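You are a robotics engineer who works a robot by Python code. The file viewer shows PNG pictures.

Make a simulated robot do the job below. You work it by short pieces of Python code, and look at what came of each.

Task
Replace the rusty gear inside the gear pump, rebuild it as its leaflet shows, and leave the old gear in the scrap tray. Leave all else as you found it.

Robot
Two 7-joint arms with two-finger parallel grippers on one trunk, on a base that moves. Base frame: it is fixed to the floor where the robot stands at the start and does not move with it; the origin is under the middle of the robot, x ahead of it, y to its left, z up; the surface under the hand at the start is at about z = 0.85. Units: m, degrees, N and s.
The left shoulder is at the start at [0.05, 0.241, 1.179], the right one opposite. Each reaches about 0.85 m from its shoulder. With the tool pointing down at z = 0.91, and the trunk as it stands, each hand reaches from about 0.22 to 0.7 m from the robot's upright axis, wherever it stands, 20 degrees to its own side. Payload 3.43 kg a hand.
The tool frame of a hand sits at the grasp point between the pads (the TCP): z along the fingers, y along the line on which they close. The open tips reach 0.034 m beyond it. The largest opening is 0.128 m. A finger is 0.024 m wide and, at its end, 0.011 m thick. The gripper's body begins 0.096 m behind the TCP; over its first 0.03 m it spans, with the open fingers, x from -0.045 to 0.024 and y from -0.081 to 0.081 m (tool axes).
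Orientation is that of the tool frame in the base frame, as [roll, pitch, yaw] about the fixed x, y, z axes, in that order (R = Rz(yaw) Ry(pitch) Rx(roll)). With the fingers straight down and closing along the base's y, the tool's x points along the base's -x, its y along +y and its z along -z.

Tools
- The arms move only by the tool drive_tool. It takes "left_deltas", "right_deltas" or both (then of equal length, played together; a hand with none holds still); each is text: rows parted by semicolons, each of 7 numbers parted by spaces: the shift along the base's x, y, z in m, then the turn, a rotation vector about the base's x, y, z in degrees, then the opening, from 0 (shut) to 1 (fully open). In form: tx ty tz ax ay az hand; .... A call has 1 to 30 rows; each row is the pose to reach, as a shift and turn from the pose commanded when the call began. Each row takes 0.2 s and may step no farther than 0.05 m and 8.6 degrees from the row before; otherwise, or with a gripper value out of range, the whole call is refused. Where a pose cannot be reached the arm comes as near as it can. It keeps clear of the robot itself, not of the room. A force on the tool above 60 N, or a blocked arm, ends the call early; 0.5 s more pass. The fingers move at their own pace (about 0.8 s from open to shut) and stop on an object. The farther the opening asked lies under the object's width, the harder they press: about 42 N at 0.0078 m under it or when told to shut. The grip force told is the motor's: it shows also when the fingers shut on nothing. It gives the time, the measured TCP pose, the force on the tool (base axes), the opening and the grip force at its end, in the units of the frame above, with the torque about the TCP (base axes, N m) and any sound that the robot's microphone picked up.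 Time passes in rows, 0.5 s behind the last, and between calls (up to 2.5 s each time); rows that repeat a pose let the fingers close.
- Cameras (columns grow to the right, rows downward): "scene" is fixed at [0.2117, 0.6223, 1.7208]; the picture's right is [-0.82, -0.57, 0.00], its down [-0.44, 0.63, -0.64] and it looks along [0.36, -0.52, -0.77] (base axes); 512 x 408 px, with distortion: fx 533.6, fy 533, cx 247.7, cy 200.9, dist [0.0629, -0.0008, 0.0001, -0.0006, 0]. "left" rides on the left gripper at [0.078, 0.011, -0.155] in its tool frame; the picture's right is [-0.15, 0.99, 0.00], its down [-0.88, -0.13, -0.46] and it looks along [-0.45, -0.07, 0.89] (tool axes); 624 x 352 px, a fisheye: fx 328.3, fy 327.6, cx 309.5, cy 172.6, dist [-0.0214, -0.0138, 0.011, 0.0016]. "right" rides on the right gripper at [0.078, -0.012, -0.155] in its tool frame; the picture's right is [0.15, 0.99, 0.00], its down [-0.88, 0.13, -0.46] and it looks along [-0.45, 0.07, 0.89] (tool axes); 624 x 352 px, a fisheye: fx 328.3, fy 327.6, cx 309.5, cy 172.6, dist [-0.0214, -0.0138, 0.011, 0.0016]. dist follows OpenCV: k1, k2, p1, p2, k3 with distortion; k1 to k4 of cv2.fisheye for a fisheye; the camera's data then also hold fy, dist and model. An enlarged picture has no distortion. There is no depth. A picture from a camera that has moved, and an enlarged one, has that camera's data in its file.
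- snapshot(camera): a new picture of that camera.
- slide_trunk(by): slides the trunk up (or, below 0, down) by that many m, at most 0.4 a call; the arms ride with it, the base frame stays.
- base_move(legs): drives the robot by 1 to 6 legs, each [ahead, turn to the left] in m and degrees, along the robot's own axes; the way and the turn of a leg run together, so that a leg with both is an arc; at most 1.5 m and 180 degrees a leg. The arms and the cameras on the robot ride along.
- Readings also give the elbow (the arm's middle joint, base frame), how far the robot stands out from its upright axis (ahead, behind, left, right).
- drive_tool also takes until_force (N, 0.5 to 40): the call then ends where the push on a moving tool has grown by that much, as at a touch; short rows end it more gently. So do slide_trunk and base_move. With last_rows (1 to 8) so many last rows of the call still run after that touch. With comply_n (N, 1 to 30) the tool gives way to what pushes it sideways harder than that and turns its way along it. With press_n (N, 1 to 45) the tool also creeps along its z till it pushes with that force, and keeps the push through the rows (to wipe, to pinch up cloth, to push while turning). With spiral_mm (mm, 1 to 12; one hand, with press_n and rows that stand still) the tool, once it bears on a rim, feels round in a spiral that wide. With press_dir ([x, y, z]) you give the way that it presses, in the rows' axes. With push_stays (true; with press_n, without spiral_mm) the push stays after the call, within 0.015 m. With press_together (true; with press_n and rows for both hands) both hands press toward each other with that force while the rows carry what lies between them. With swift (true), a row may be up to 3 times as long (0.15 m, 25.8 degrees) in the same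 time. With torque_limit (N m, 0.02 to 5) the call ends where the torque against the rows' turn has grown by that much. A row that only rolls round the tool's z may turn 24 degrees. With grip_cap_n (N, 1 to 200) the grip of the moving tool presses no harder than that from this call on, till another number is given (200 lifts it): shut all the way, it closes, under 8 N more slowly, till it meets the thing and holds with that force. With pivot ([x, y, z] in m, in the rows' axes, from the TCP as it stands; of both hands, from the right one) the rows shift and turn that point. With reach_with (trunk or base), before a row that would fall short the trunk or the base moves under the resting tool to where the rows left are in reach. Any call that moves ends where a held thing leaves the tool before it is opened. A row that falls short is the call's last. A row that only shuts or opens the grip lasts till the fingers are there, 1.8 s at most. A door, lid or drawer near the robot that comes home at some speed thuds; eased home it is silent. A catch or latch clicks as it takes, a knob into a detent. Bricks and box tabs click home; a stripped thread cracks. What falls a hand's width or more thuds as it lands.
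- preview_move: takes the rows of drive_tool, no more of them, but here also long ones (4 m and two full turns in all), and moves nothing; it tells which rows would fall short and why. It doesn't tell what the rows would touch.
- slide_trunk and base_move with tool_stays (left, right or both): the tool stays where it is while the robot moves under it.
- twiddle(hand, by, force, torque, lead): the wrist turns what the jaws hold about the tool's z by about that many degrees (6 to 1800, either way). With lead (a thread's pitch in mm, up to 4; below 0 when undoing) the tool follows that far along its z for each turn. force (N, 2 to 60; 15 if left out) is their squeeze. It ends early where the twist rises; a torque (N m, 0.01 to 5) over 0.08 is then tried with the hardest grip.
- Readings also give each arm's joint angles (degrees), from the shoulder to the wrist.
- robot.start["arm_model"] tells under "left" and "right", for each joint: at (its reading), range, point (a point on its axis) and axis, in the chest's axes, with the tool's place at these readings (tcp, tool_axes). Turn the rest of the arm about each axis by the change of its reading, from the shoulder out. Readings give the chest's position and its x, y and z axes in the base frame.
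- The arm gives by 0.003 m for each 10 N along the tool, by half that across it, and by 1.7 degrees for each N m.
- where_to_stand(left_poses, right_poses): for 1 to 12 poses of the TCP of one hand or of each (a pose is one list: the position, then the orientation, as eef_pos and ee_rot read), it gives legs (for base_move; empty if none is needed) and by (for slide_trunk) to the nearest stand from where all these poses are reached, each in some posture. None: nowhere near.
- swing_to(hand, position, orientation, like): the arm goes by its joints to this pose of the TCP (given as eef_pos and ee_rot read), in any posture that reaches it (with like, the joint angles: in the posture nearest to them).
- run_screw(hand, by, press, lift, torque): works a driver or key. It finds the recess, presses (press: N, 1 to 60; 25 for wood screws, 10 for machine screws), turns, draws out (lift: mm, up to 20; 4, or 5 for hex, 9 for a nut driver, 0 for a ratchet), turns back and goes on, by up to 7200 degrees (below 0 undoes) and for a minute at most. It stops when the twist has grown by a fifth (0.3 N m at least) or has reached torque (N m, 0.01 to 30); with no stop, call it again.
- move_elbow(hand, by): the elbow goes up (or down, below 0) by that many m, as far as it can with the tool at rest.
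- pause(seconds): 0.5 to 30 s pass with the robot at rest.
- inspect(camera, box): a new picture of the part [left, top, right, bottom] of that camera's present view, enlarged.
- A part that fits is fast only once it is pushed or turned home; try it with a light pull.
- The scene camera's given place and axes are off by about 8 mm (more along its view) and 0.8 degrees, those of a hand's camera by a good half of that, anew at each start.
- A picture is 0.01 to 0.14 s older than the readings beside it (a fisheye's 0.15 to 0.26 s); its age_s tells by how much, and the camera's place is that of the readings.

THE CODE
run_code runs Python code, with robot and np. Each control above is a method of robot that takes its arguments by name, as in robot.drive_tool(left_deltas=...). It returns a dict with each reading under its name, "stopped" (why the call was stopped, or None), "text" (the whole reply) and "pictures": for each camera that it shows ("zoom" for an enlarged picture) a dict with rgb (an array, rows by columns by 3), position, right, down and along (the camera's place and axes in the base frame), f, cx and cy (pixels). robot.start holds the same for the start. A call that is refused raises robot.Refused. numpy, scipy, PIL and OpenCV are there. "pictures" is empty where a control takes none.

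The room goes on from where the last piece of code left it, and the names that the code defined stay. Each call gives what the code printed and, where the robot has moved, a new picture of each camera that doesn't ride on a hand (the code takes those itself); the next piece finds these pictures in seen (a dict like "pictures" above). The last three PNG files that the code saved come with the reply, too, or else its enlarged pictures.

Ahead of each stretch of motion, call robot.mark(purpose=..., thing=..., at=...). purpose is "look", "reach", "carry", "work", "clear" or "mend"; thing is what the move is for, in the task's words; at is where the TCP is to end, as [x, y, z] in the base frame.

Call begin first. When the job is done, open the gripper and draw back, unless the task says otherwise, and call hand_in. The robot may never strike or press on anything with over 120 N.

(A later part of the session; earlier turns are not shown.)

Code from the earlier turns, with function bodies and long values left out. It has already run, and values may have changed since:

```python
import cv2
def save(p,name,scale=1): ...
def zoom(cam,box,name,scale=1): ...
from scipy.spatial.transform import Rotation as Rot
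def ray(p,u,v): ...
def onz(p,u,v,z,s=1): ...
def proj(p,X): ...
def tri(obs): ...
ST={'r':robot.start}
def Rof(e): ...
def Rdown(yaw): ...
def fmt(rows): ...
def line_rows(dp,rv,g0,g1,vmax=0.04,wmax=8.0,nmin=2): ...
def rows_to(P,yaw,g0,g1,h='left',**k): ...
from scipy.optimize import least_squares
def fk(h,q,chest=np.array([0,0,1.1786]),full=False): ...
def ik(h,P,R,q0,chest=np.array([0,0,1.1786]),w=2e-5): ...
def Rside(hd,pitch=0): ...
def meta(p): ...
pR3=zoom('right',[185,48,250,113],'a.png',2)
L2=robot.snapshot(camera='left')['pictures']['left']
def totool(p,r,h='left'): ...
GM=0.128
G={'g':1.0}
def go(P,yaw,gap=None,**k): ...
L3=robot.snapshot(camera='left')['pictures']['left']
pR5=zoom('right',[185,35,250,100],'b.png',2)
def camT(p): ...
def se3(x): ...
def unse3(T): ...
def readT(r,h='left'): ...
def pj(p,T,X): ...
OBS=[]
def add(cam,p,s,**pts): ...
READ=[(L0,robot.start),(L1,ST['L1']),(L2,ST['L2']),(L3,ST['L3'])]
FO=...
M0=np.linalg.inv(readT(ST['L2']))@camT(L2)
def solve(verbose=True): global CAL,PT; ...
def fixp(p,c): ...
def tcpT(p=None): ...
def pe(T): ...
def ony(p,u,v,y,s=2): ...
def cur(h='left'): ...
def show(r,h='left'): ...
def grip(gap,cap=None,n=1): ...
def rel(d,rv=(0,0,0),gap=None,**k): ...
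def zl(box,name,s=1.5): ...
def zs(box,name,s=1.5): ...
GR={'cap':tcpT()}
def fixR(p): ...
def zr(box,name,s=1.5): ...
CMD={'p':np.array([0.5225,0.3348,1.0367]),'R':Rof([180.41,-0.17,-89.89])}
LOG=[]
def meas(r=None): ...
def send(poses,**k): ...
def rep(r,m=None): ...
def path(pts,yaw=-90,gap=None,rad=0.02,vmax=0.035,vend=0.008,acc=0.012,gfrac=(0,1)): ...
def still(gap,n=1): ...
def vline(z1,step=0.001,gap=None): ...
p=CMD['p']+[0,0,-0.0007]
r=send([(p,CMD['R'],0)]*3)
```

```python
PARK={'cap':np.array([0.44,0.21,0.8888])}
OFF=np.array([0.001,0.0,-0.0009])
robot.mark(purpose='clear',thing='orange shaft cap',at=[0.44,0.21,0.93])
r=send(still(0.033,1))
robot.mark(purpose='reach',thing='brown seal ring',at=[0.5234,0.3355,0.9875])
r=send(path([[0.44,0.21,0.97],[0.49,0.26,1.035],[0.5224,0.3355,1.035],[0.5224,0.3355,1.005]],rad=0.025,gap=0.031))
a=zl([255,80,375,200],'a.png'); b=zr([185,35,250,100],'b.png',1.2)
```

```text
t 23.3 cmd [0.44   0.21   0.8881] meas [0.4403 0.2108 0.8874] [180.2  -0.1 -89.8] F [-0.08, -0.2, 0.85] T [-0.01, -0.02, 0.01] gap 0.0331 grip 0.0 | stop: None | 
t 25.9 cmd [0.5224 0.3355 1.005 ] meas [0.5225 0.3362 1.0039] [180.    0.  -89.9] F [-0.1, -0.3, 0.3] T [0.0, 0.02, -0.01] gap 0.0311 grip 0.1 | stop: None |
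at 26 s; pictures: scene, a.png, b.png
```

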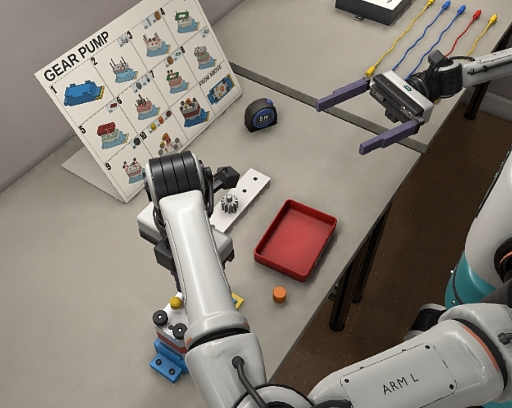

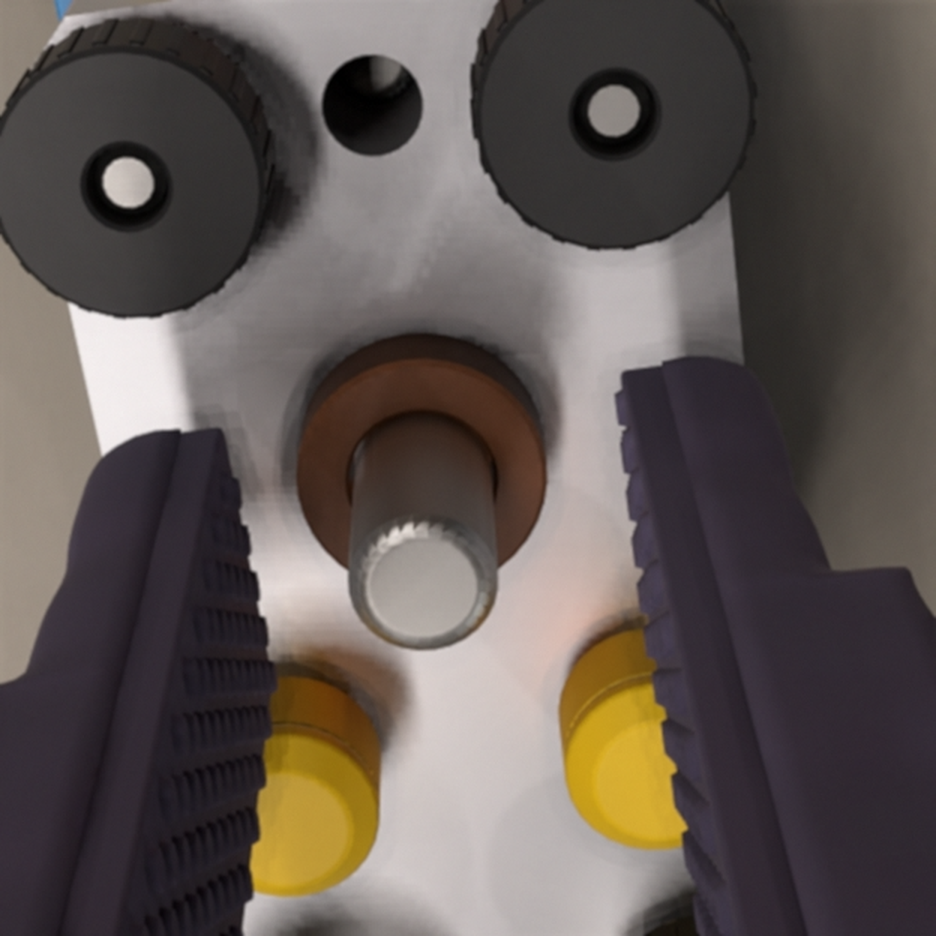

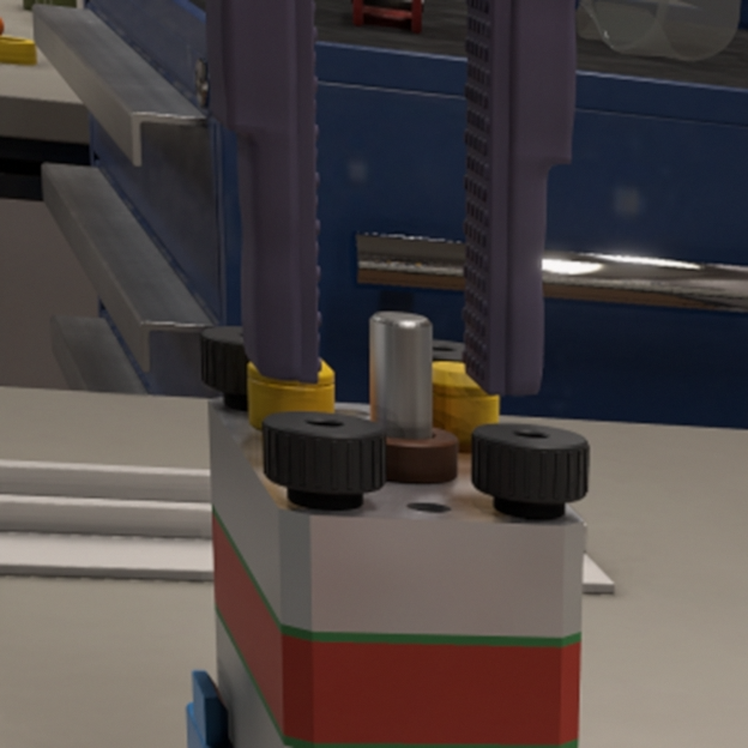

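```python
PT['sh']=np.array([0.5235,0.3355,0.9833])
MT=CAL['M']@CAL['L']
def where(p,s,zprior=None,**pts):
    T0=camT(p)
    def f(x):
        T=T0@se3(x); r=[(pj(p,T,PT[k])-(np.array(uv)+.5)/s+.5)/0.8 for k,uv in pts.items()]
        Tt=T@np.linalg.inv(MT)
        ex=[] if zprior is None else [(Tt[2,3]-zprior)/0.0003]
        return np.r_[np.ravel(r),x[:3]/.001,x[3:]/.002,ex]
    so=least_squares(f,np.zeros(6),x_scale=1e-3); T=T0@se3(so.x); Tt=T@np.linalg.inv(MT)
    tip=(Tt@[0,0,.028,1])[:3]
    print('tcp',*pe(Tt),'pad end',tip,'res',np.round(so.fun[:2*len(pts)]*.8,1),'off',None if CMD['p'] is None else tip+[0,0,.028]-CMD['p'])
    q=dict(p);q['position']=T[:3,3];q['right']=T[:3,0];q['down']=T[:3,1];q['along']=T[:3,2]
    return q,Tt
print('tip',ony(b,515,394,.3235,1.2))
q,Tt=where(a,1.5,A=(128,182),B=(613,110),d1=(373,105))
print('shaft',onz(q,423,587,.9833,1.5),'seal',onz(q,297,475,.959,1.5),onz(q,548,470,.959,1.5))
```

```text
tip [0.5443 0.3235 0.972 ]
tcp [0.5221, 0.3367, 1.0045] [179.92, -0.06, -89.95] pad end [0.5221 0.3367 0.9765] res [-0.2  1.1  0.   0.3  0.3 -1.4] off [-0.0003  0.0012 -0.0005]
shaft [0.5236 0.3359 0.9833] seal [0.5345 0.3344 0.959 ] [0.5126 0.3372 0.959 ]
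at 26 s; pictures: none, as the robot has not moved
```

```python
a2=zl([255,80,375,200],'a.png'); b2=zr([185,35,250,100],'b.png',1.2)
print(np.abs(a2['rgb'].astype(int)-a['rgb']).mean(),np.abs(b2['rgb'].astype(int)-b['rgb']).mean(),a2['age_s'],a2['position'],a['position'])
```

```text
6.03717572046899 0.8899992124150778 0.208 [0.5128 0.256  1.1599] [0.5128 0.256  1.1599]
at 26 s; pictures: a.png, b.png
```

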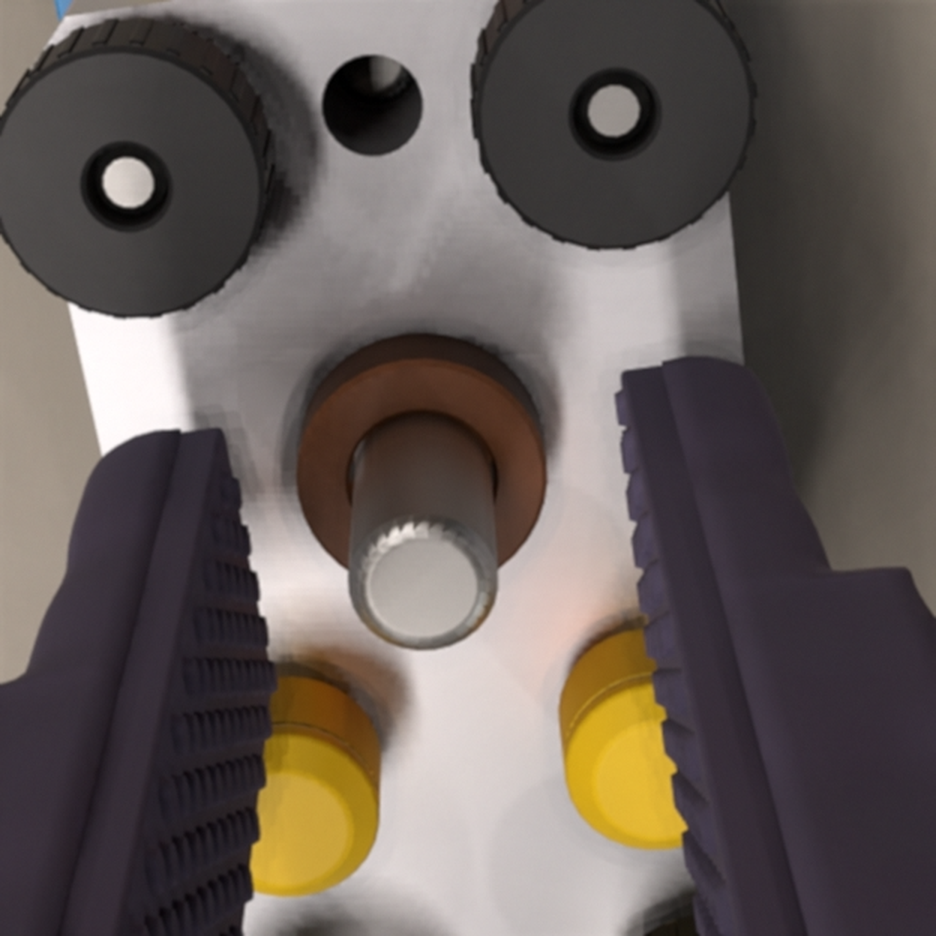

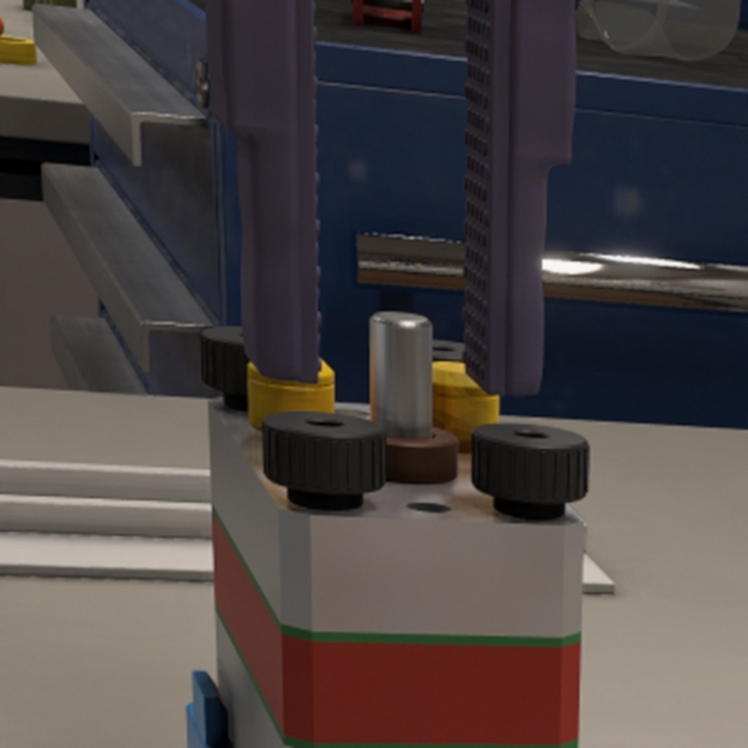

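```python
r=robot.pause(seconds=0.5); ST['r']=r; rep(r); print(pe(tcpT()),r['left_eef_pos'])
a2=zl([255,80,375,200],'x.png'); b2=zr([185,35,250,100],'y.png',1.2)
def shift(p,q,box):
    A=cv2.cvtColor(p['rgb'].astype(np.uint8),cv2.COLOR_RGB2GRAY).astype(np.float32);B=cv2.cvtColor(q['rgb'].astype(np.uint8),cv2.COLOR_RGB2GRAY).astype(np.float32)
    x0,y0,x1,y1=box; m=cv2.matchTemplate(B,A[y0:y1,x0:x1],cv2.TM_CCOEFF_NORMED); j,i=np.unravel_index(m.argmax(),m.shape)
    dx=dy=0
    if 0<i<m.shape[1]-1: dx=.5*(m[j,i-1]-m[j,i+1])/(m[j,i-1]-2*m[j,i]+m[j,i+1])
    if 0<j<m.shape[0]-1: dy=.5*(m[j-1,i]-m[j+1,i])/(m[j-1,i]-2*m[j,i]+m[j+1,i])
    return np.round([i+dx-x0,j+dy-y0,m.max()],2)
print(shift(a,a2,(50,80,120,160)),shift(b,b2,(410,300,470,340)),shift(b,b2,(420,110,490,160)))
import os
for f in('x.png','y.png'): os.remove(f)
```

```text
t 26.4 cmd [0.5224 0.3355 1.005 ] meas [0.5224 0.3362 1.004 ] [180.    0.  -89.9] F [0.33, 0.13, -0.15] T [0.0, -0.06, -0.02] gap 0.0311 grip 0.1 | stop: None | 
([0.5228, 0.3359, 1.0036], [179.97, -0.03, -89.98]) [0.522, 0.3365, 1.0044]
[0.31 2.43 0.99] [0.31 7.55 0.87] [ 0.25 10.88  0.98]
at 26 s; pictures: scene, 101_zoom.png, 102_zoom.png
```

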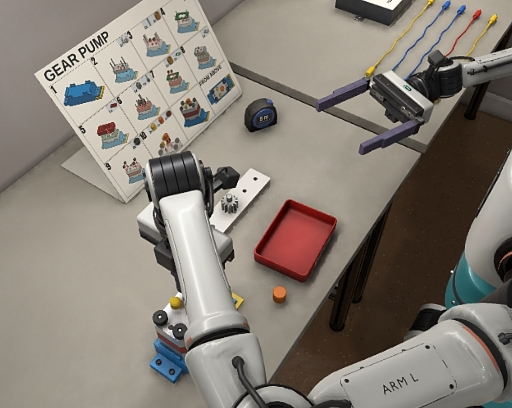

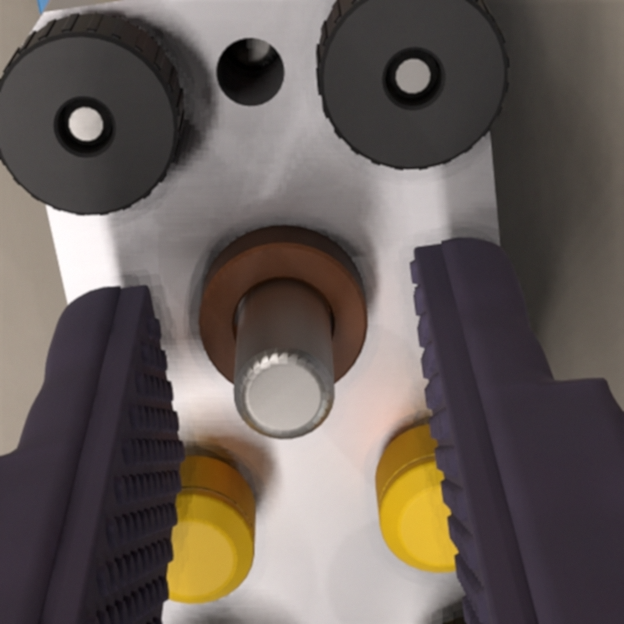

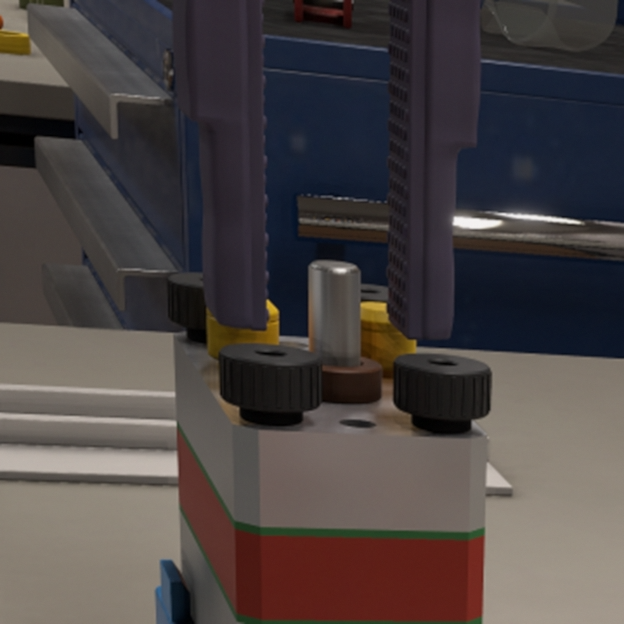

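```python
pL9=zoom('left',[235,20,385,170],'a.png',2); pL10=zoom('left',[250,120,380,250],'b.png',1.5)
pR7=zoom('right',[285,130,360,215],'c.png',1.5); pR8=zoom('right',[185,45,250,110],'x.png',2); os.remove('x.png')
ST['L9']=ST['r']
```

```text
at 26 s; pictures: a.png, b.png, c.png
```

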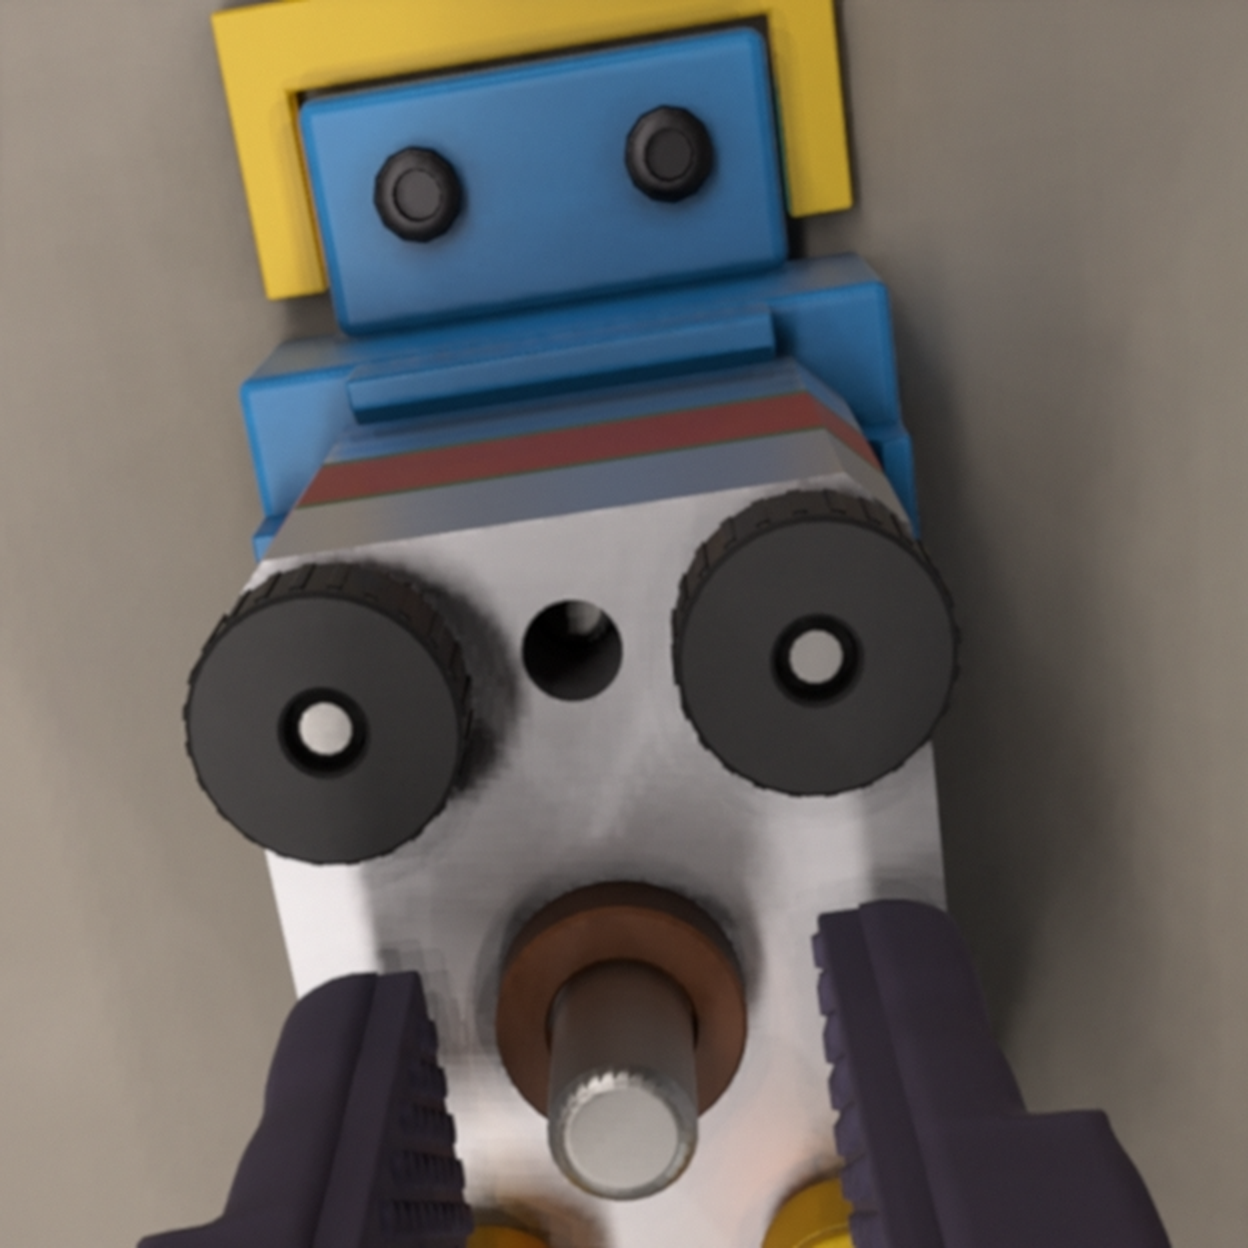

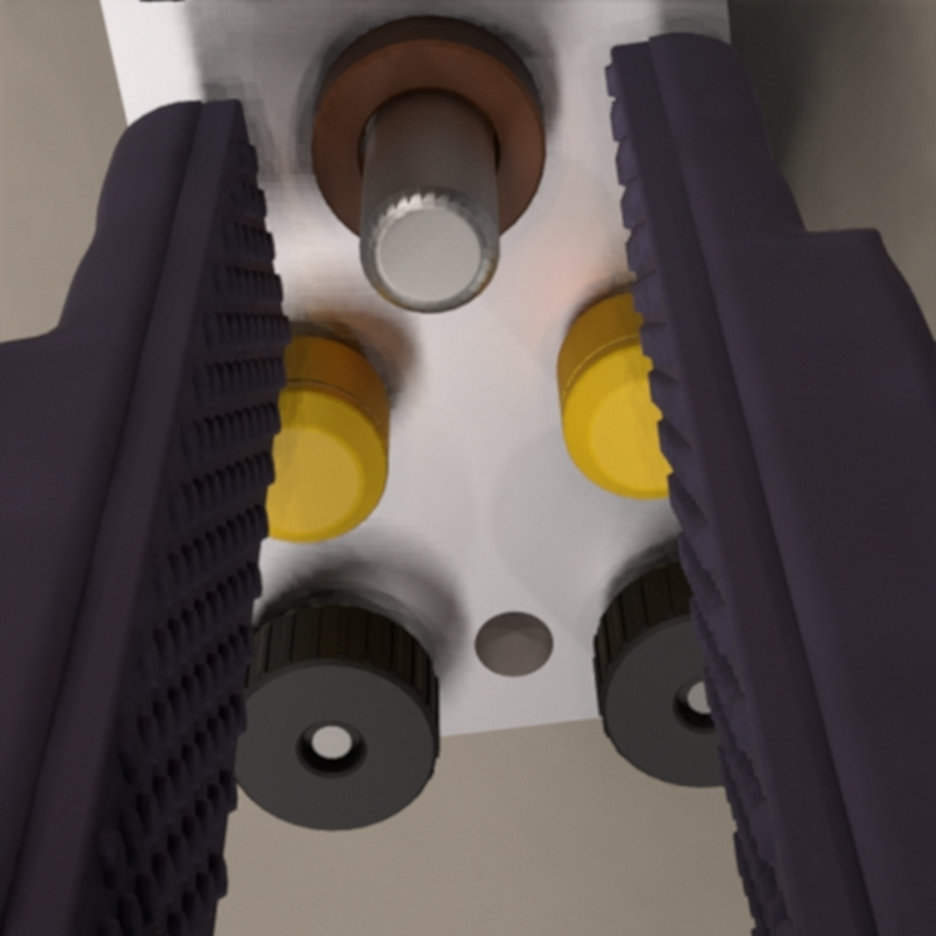

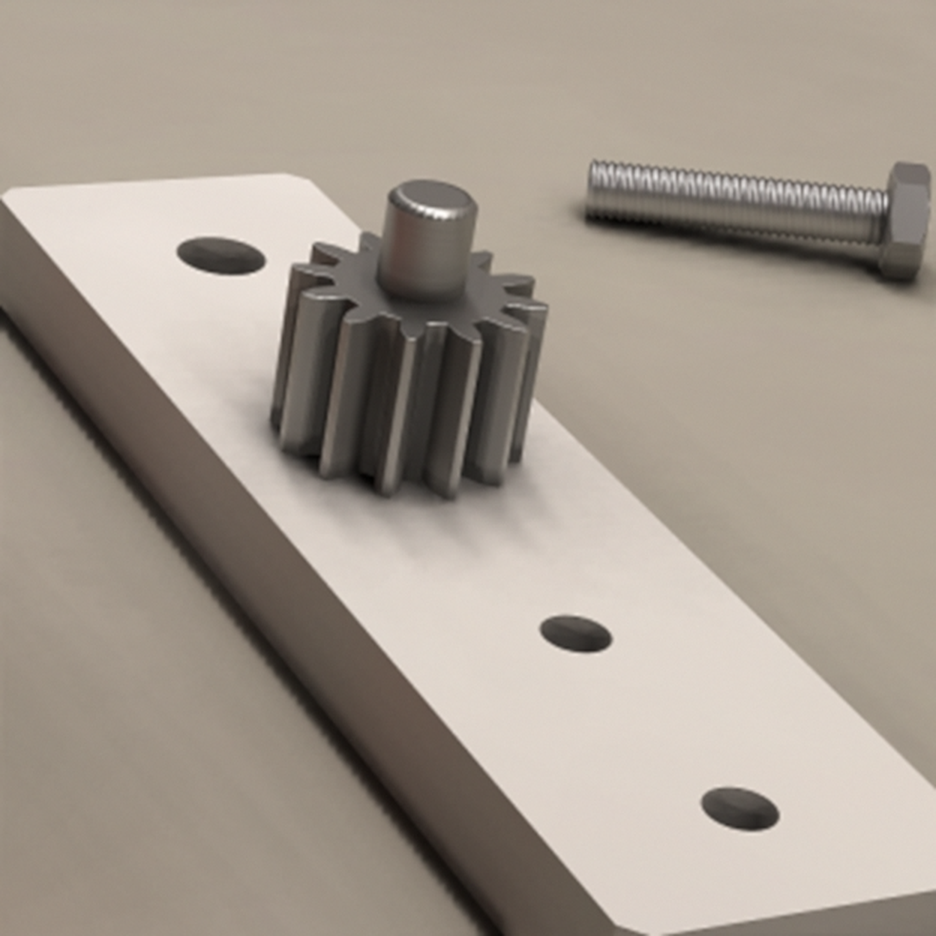

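```python
add('L',pL9,2,A=(325,728),B=(815,656),d1=(572,650),s3=(669,152),s4=(418,193),yf=(212,15),sh=(622,1134))
add('L',pL10,1.5,sh=(430,253),d2=(513,643),C=(331,741))
add('R',pR7,1.5,gt=(431,195),hb=(221,255),h1=(576,633),h2=(740,808))
b2raw=dict(b2); b2raw.update({k:pR7[k] for k in('position','right','down','along')})
add('R',b2raw,1,sh=(334.5,265),d1=(358,423))
add('R',pR5,2,cap=(667,477),d1=(716,847))
FO+= [('L',pL9,pL9,1,-1,.0311,(418/2-.25,971/2-.25)),('L',pL9,pL9,1,1,.0311,(818/2-.25,915/2-.25)),
      ('R',b2raw,pL9,1,1,.0311,(264.5,328.3)),('R',b2raw,pL9,1,-1,.0311,(407.7,338.3))]
READ.append((pL9,ST['L9']))
def key(p): return tuple(np.round(np.r_[p['position'],p['along']],4))
SIG={key(L3):(.002,.015),key(pR3):(.003,.03),key(L2):(.001,.004)}
def solve(verbose=True):
    global CAL,PT,VP,MT
    names=sorted({o[2] for o in OBS}); views=sorted({key(o[1]) for o in OBS if o[0]!='S'}|{key(o[1]) for o in FO}|{key(o[2]) for o in FO})
    X0=[PT[n] if n in PT else tri([(fixp(p,c),uv[0],uv[1],1) for c,p,k,uv in OBS if k==n])[0] for n in names]
    nv=len(views); TC={}
    def cT(p):
        k=key(p)
        if k not in TC: TC[k]=camT(p)
        return k,TC[k]
    O=[(c,p,k,uv,*cT(p)) for c,p,k,uv in OBS]; F=[(*o,*cT(o[1]),*cT(o[2])) for o in FO]; RD=[(readT(r),cT(p)[1]) for p,r in READ]
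    sg=np.array([[SIG.get(v,(.0004,.0012))[0]]*3+[SIG.get(v,(.0004,.0012))[1]]*3 for v in views])
    def unpack(x):
        V={v:se3(x[27+6*i:33+6*i]) for i,v in enumerate(views)}
        return dict(L=se3(x[0:6]),R=se3(x[6:12]),S=se3(x[12:18]),M=M0@se3(x[18:24]),fw=x[24],fd=x[25],fz=x[26]),dict(zip(names,x[27+6*nv:].reshape(-1,3))),V
    I=np.eye(4)
    def f(x,parts=False):
        C,P,V=unpack(x); r1=[];r2=[];r3=[]; Mi=np.linalg.inv(C['M'])
        for c,p,k,uv,kk,T in O: r1.append((pj(p,T@V.get(kk,I)@C[c],P[k])-uv)/0.6)
        for c,p,pl,sx,sy,g,uv,k1,T1,k2,T2 in F:
            X=(T2@V[k2]@Mi@np.array([sx*(.012+C['fw']),sy*(g/2+C['fd']),.034+C['fz'],1]))[:3]
            r2.append((pj(p,T1@V[k1]@C[c],X)-np.array(uv))/1.2)
        for Tr,Tc in RD:
            d=unse3(np.linalg.inv(Tr)@Tc@Mi); r3.append(d/np.array([.0006]*3+[.002]*3))
        pr=np.r_[x[0:3]/.004,x[3:6]/.008,x[6:9]/.004,x[9:12]/.008,x[12:15]/.01,x[15:18]/.015,x[24]/.0005,x[25]/.0007,x[26]/.0005,(x[27:27+6*nv].reshape(-1,6)/sg).ravel()]
        lv=[(P[a][2]-P[b][2])/.00015 for a,b in(('A','B'),('A','C'),('A','D'),('d1','d2'),('s1','s3'),('s2','s4'),('s1','s2'),('hb','h1'),('hb','h2'),('y1','y2'))]
        lv+=list((P['sh'][:2]-P['cap'][:2])/.0003)+list((P['d1'][:2]-(P['A']+P['B'])[:2]/2)/.0002)+list((P['d2'][:2]-(P['C']+P['D'])[:2]/2)/.0002)
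        if parts: return r1,r2,r3
        return np.r_[np.ravel(r1),np.ravel(r2),np.ravel(r3),pr,lv]
    s=least_squares(f,np.r_[np.zeros(27+6*nv),np.ravel(X0)],x_scale=1e-3,loss='soft_l1',f_scale=2,max_nfev=40)
    CAL,PT2,VP=unpack(s.x); PT.update(PT2); r1,r2,r3=f(s.x,True); MT=CAL['M']@CAL['L']
    sd=np.sqrt(np.diag(np.linalg.inv(s.jac.T@s.jac)))
    print('rms px',np.sqrt(np.mean(np.square(r1)))*.6,'big',[(o[0],o[2],np.round(r*.6,1)) for o,r in zip(OBS,r1) if np.abs(r).max()>2.5])
    print('fingers',np.round(np.array(r2)*1.2,1).tolist())
    for i,k in enumerate('LRS'): print(k,s.x[6*i:6*i+3]*1e3,np.degrees(s.x[6*i+3:6*i+6]),'sd',sd[6*i:6*i+3]*1e3)
    for v in views: print(v[:3],np.round(unse3(VP[v])[:3]*1e3,2),np.round(np.degrees(unse3(VP[v])[3:]),2))
    print('Mrep',CAL['M'][:3,3],'Mtrue',MT[:3,3],s.x[24:27]*1e3)
    for i,n in enumerate(names): print(n,PT[n],np.round(sd[27+6*nv+3*i:30+6*nv+3*i]*1e3,2))
solve()
RT=camT(pR7)@VP[key(pR7)]@CAL['R']
print(pe(camT(pL9)@VP[key(pL9)]@np.linalg.inv(CAL['M'])))
```

```text
rms px 0.3933444563328734 big [('L', 'yf', array([ 1.1, -1.7])), ('L', 'y1', array([0.4, 1.6]))]
fingers [[0.0, 1.9], [-0.2, -1.9], [-1.2, -1.6], [1.1, 1.5], [0.1, 0.3], [-0.2, -0.0], [-0.9, -0.8], [-1.6, -1.0], [-0.3, -0.3], [0.4, -0.8], [1.2, 1.7], [0.4, 0.1]]
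L [-2.1159 -2.265  -0.8514] [-0.5519  0.0812  0.0848] sd [0.4601 0.4672 0.6441]
R [ 1.4938  2.4567 -7.5237] [-0.0782  0.0978  0.6483] sd [2.0016 1.7698 2.0784]
S [-4.4456  2.8253  6.0488] [-0.9365 -0.3882  0.37  ] sd [1.639  1.5026 1.5589]
(np.float64(0.1245), np.float64(0.3253), np.float64(1.351)) [0.01 0.18 0.01] [-0.04  0.02  0.  ]
(np.float64(0.1946), np.float64(0.3259), np.float64(1.3515)) [-0.3  -0.04 -0.02] [ 0.02 -0.04  0.01]
(np.float64(0.4117), np.float64(0.2644), np.float64(1.2669)) [-0.13 -0.24  1.6 ] [-0.03 -0.   -0.03]
(np.float64(0.4157), np.float64(-0.2575), np.float64(1.0781)) [-0.    0.04  0.01] [-0.01  0.    0.02]
(np.float64(0.4157), np.float64(-0.2574), np.float64(1.078)) [ 0.01 -0.03 -0.06] [ 0.01  0.   -0.01]
(np.float64(0.4158), np.float64(-0.2576), np.float64(1.078)) [0.09 0.9  0.25] [0.14 0.05 0.01]
(np.float64(0.5111), np.float64(0.2587), np.float64(1.1599)) [0.15 0.36 0.07] [-0.04  0.    0.02]
(np.float64(0.5122), np.float64(0.2583), np.float64(1.2013)) [ 0.83 -0.04 -1.19] [ 0.02 -0.35  0.32]
Mrep [ 0.0778  0.0119 -0.1561] Mtrue [ 0.0804  0.0102 -0.1558] [-0.3177  1.0287 -0.0088]
A [0.5432 0.305  0.9678] [0.51 0.48 0.73]
B [0.5042 0.305  0.9678] [0.48 0.46 0.73]
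C [0.5433 0.3969 0.9679] [0.52 0.49 0.74]
D [0.5043 0.3968 0.9677] [0.49 0.47 0.74]
cap [0.5236 0.3355 0.99  ] [0.48 0.46 0.71]
d1 [0.5237 0.305  0.9539] [0.49 0.47 0.72]
d2 [0.5238 0.397  0.9539] [0.5  0.49 0.74]
gt [0.6282 0.1027 0.9026] [0.77 0.85 0.87]
h1 [0.6287 0.0508 0.8659] [0.84 0.96 0.92]
h2 [0.6287 0.0108 0.8659] [0.89 1.05 0.94]
hb [0.6289 0.1628 0.8658] [0.74 0.76 0.91]
s1 [0.5097 0.428  0.8646] [0.57 0.54 0.85]
s2 [0.5376 0.428  0.8646] [0.61 0.56 0.85]
s3 [0.5095 0.2738 0.8646] [0.54 0.53 0.84]
s4 [0.5374 0.2738 0.8646] [0.56 0.54 0.85]
sh [0.524 0.336 0.984] [0.49 0.47 0.72]
y1 [0.5068 0.3635 0.9709] [0.48 0.46 0.75]
y2 [0.5406 0.3637 0.9709] [0.51 0.48 0.75]
yf [0.5575 0.2533 0.8552] [0.59 0.58 0.87]
yn [0.4897 0.253  0.8557] [0.56 0.55 0.94]
([0.5228, 0.3369, 1.0039], [180.02, 0.02, -89.88])
at 26 s; pictures: none, as the robot has not moved
```

```python
def ease(poses):
    P,R,g=poses[-1]; P0=poses[-2][0] if len(poses)>1 else CMD['p']
    d=P-P0; n=np.linalg.norm(d)
    if n<0.0004: return poses
    return poses[:-1]+[(P-d/n*0.0003,R,g),(P,R,g)]
robot.mark(purpose='reach',thing='brown seal ring',at=[0.524,0.336,0.9893])
r=send(path([[0.5235,0.3346,0.9904]],vend=0.004,acc=0.003))
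r=send(still(0,2),grip_cap_n=15)
a=zl([255,80,375,200],'a.png',1.2); b=zr([185,45,250,110],'b.png',1.2)
```

```text
t 27.3 cmd [0.5235 0.3346 0.9904] meas [0.5226 0.3352 0.9889] [180.    0.  -89.9] F [0.2, 1.0, -0.2] T [0.01, 0.0, 0.0] gap 0.0311 grip 0.0 | stop: None | 
t 28.9 cmd [0.5235 0.3346 0.9904] meas [0.5227 0.3354 0.9889] [180.    0.  -89.9] F [0.15, 0.25, -0.03] T [0.02, -0.02, 0.01] gap 0.0214 grip 12.0 | stop: None |
at 29 s; pictures: scene, a.png, b.png
```

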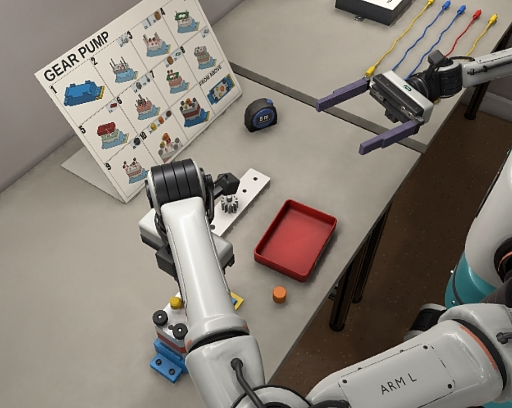

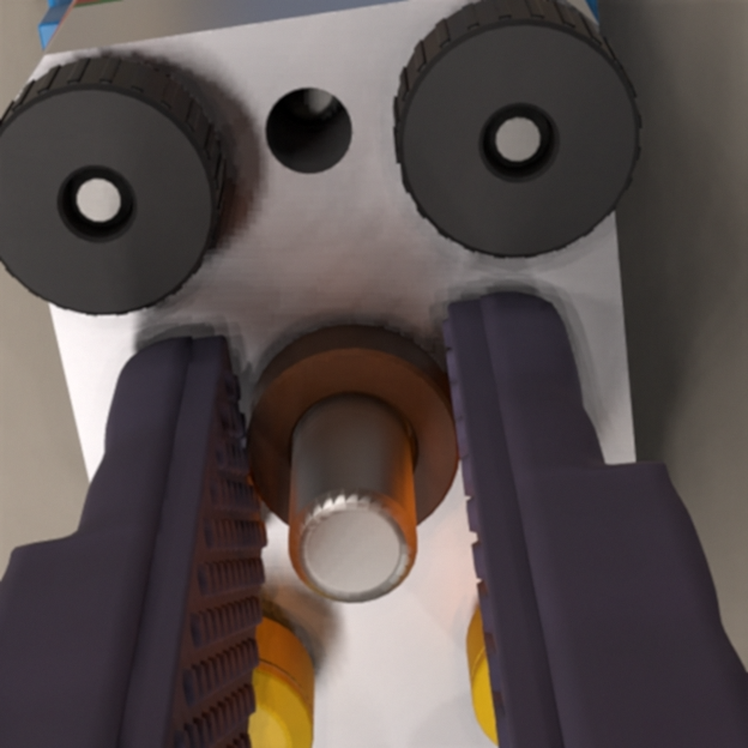

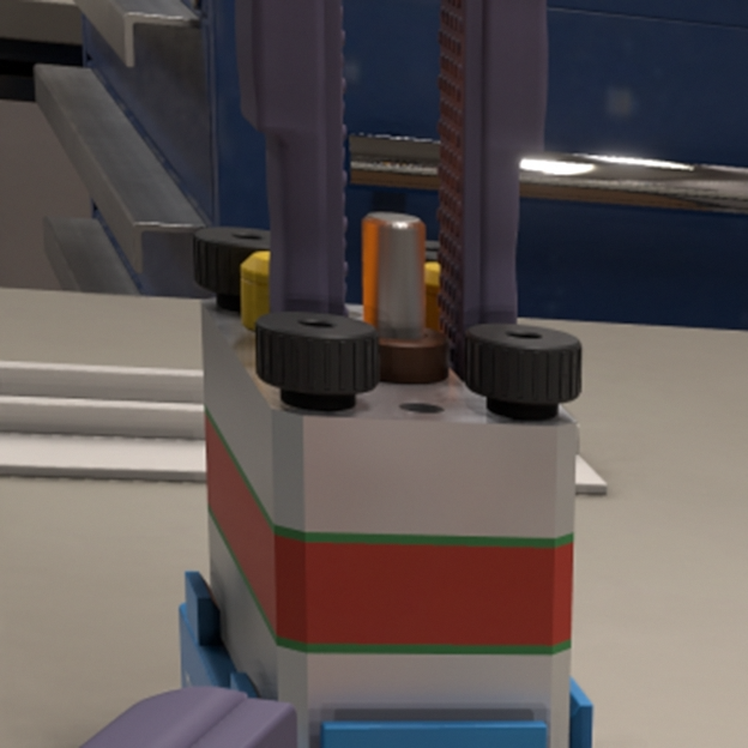

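```python
q,Tt=where(a,1.2,A=(98,200),B=(517,139),d1=(309,130),sh=(353,550))
GR['seal']=CMD['p'].copy()
robot.mark(purpose='work',thing='brown seal ring',at=[0.524,0.336,1.028])
r=send(path([CMD['p']+[0,0,0.038]],vend=0.002,acc=0.002,vmax=0.005),until_force=8)
b=zr([185,35,250,100],'b.png',1.2)
```

```text
tcp [0.5238, 0.336, 0.989] [180.04, 0.07, -89.97] pad end [0.5238 0.3361 0.961 ] res [-0.6  0.5  0.7 -0.  -0.2  0.3 -0.  -0.6] off [ 0.0003  0.0015 -0.0014]
t 31.2 cmd [0.5235 0.3346 1.0284] meas [0.524  0.3353 1.027 ] [180.    0.  -89.9] F [-0.5, -0.6, 0.5] T [-0.03, -0.03, 0.0] gap 0.0214 grip 12.6 | stop: None |
at 31 s; pictures: scene, b.png
```

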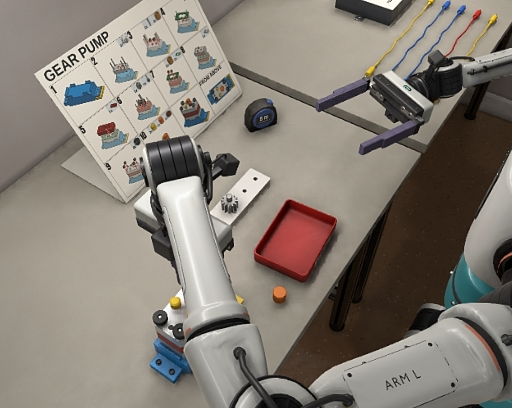

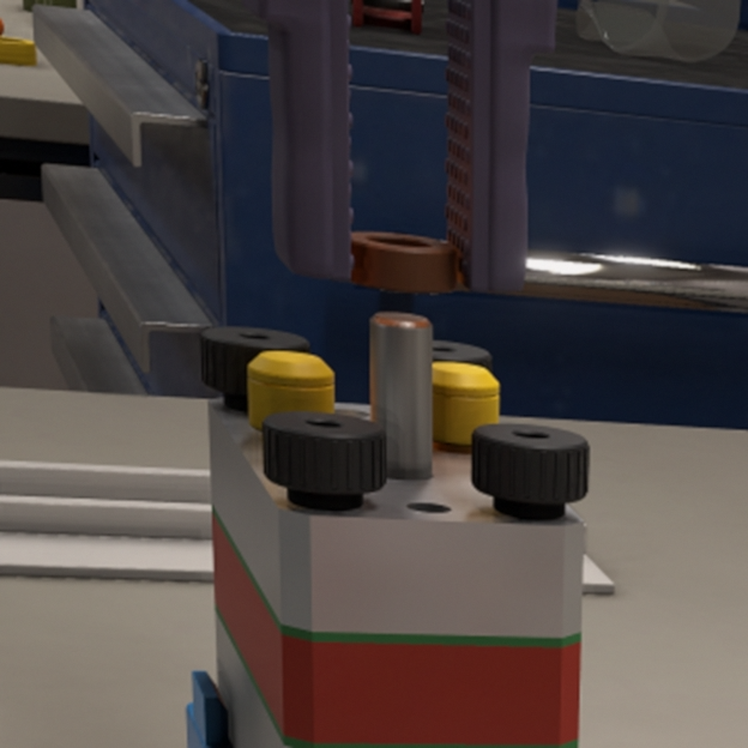

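```python
robot.mark(purpose='carry',thing='brown seal ring',at=[0.485,0.21,0.885])
ps=path([[0.515,0.255,1.036],[0.485,0.21,0.97],[0.485,0.21,0.8885]],rad=0.03)
ps+=[(np.array([0.485,0.21,z]),Rdown(-90),0) for z in (0.8868,0.8857,0.8857)]
r=send(ps)
a=zl([215,90,415,220],'a.png',1.2)
```

```text
t 33.9 cmd [0.485  0.21   0.8857] meas [0.4848 0.2104 0.8846] [180.    0.  -89.9] F [-0.1, -0.3, 1.4] T [0.03, 0.0, -0.01] gap 0.0214 grip 12.3 | stop: None |
at 34 s; pictures: scene, a.png
```

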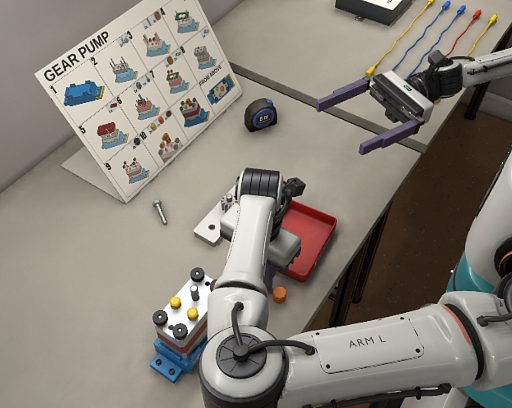

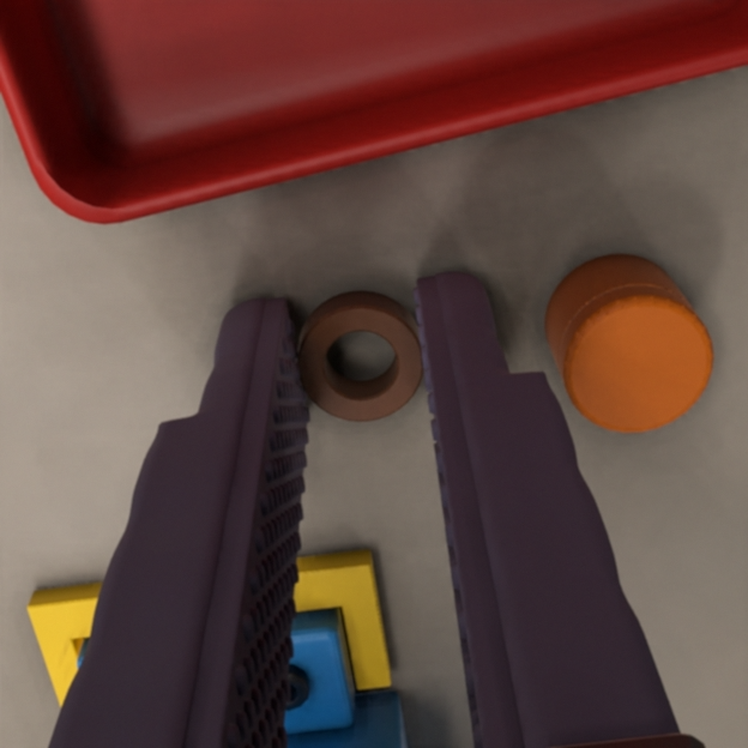

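```python
PARK['seal']=np.array([0.485,0.21,0.886])
OFF=np.array([0.0003,0.0015,-0.0014])
robot.mark(purpose='clear',thing='brown seal ring',at=[0.485,0.21,0.93])
r=send(still(0.028,1),grip_cap_n=200)
robot.mark(purpose='reach',thing='thumb nut',at=[0.5042,0.305,0.9925])
nb=PT['B']-OFF
ps=path([[0.485,0.21,0.93]],vend=0.008,acc=0.02)[:-1]
sv=CMD['p'].copy(); CMD['p']=ps[-1][0]
ps2=path([[0.485,0.21,0.98],[0.495,0.25,1.03],[nb[0],nb[1],1.03],[nb[0],nb[1],1.009]],yaw=-180,gap=0.027,rad=0.02); CMD['p']=sv
ps=ease(ps+ps2); print(len(ps))
r=send(ps); print(r['left_joint angles'])
a=zoom('left',[235,80,395,240],'a.png',2); pL11=a; ST['L11']=r; a=fixp(a,'L')
rows=[[0,0,0,0,0,24*k,0.2] for k in range(1,13)]
try: print(robot.preview_move(left_deltas=fmt(rows))['text'])
except Exception as e: print(e)
```

```text
t 34.7 cmd [0.485  0.21   0.8857] meas [0.4848 0.2104 0.8846] [180.   0. -90.] F [-0.14, 0.19, 0.5] T [0.01, 0.02, 0.01] gap 0.0282 grip 0.0 | stop: None | 
18
t 38.5 cmd [0.5039 0.3035 1.009 ] meas [0.504  0.3037 1.0081] [ 180.3    0.  -179.9] F [0.4, 0.4, -0.8] T [0.01, 0.03, 0.02] gap 0.0282 grip 0.2 | stop: None | 
[101.6, 61.5, -91.6, 106.9, -82.0, 96.5, -134.0]
every row is in reach
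at 39 s; pictures: scene, a.png
```

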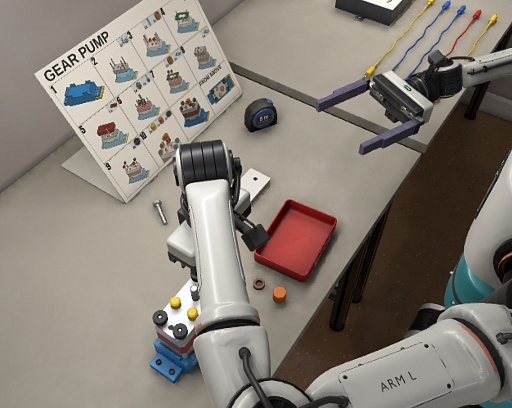

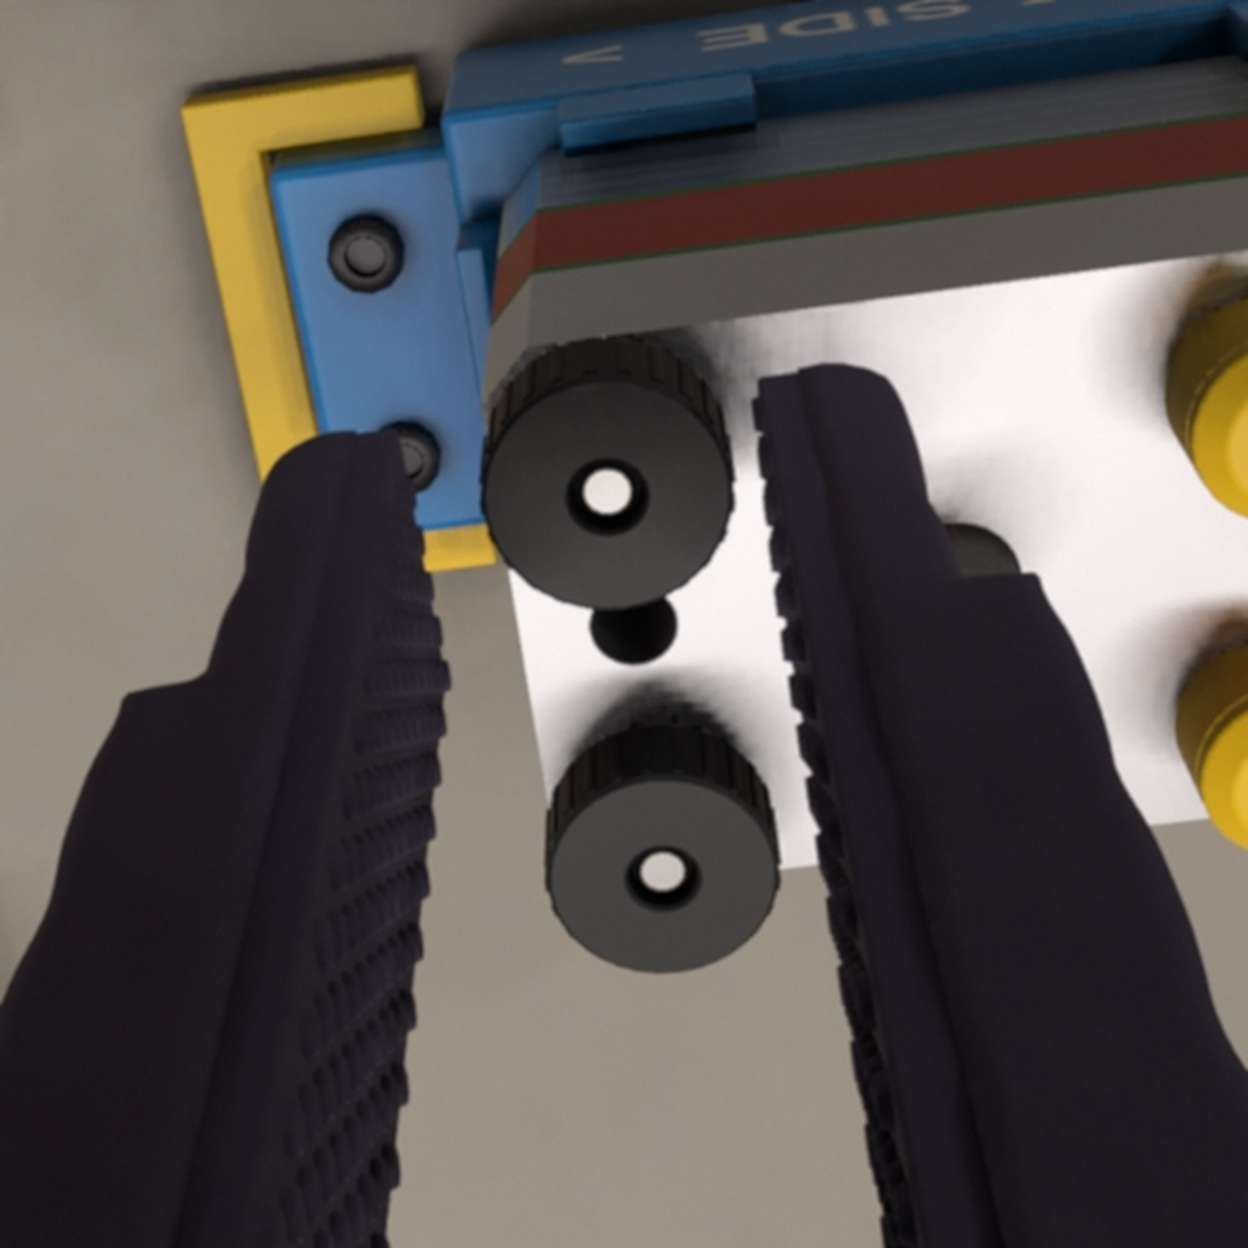

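```python
q,Tt=where(a,2,A=(662,871),B=(607,490),s3=(365,254),yn=(182,106))
print('B',onz(a,607,490,.9678,2),pe(tcpT()))
```

```text
tcp [0.5048, 0.3042, 1.0096] [180.31, -0.08, -179.75] pad end [0.5048 0.304  0.9816] res [ 0.8 -0.2 -0.1  0.5 -0.3  0.1 -0.6 -0.3] off [0.0008 0.0006 0.0006]
B [0.503  0.3053 0.9678] ([0.5041, 0.3044, 1.0083], [180.18, -0.06, -179.79])
at 39 s; pictures: none, as the robot has not moved
```

```python
r=send(path([[0.5031,0.3044,0.9934]],yaw=-180,vend=0.005,acc=0.004))
r=send(still(0.0,3))
b0=zr([190,55,235,100],'b.png',1.2)
robot.mark(purpose='work',thing='thumb nut',at=[0.5042,0.305,0.9925])
YAW={'y':-180}
def turn(d,step=24,dz=0.0,gap=None,hold=0,**k):
    n=int(np.ceil(abs(d)/step-1e-9)); g=G['g'] if gap is None else gap/GM
    rows=[[0,0,dz*i/n,0,0,d*i/n,g] for i in range(1,n+1)]; rows+=[rows[-1]]*hold
    r=robot.drive_tool(left_deltas=fmt(rows),**k); ST['r']=r; G['g']=g
    if r['stopped'] is None:
        YAW['y']+=d; CMD['R']=Rdown(YAW['y']); CMD['p']=CMD['p']+[0,0,dz]
    rep(r); return r
r=turn(6,step=2)
```

```text
t 39.4 cmd [0.5031 0.3044 0.9934] meas [0.5032 0.3041 0.9923] [ 180.3    0.  -179.8] F [-0.4, -0.4, 0.3] T [-0.02, 0.0, 0.01] gap 0.0282 grip 0.0 | stop: None | 
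t 40.6 cmd [0.5031 0.3044 0.9934] meas [0.5032 0.3041 0.9923] [ 180.3    0.  -179.8] F [-0.15, -0.09, 0.05] T [0.0, 0.04, 0.03] gap 0.0207 grip 41.4 | stop: None | 
t 41.5 cmd [0.5031 0.3044 0.9934] meas [0.5032 0.3041 0.9927] [ 180.2   -0.1 -174.2] F [-0.3, -0.6, -0.1] T [0.03, 0.01, -0.08] gap 0.0207 grip 41.8 | stop: None |
at 41 s; pictures: scene, b.png
```

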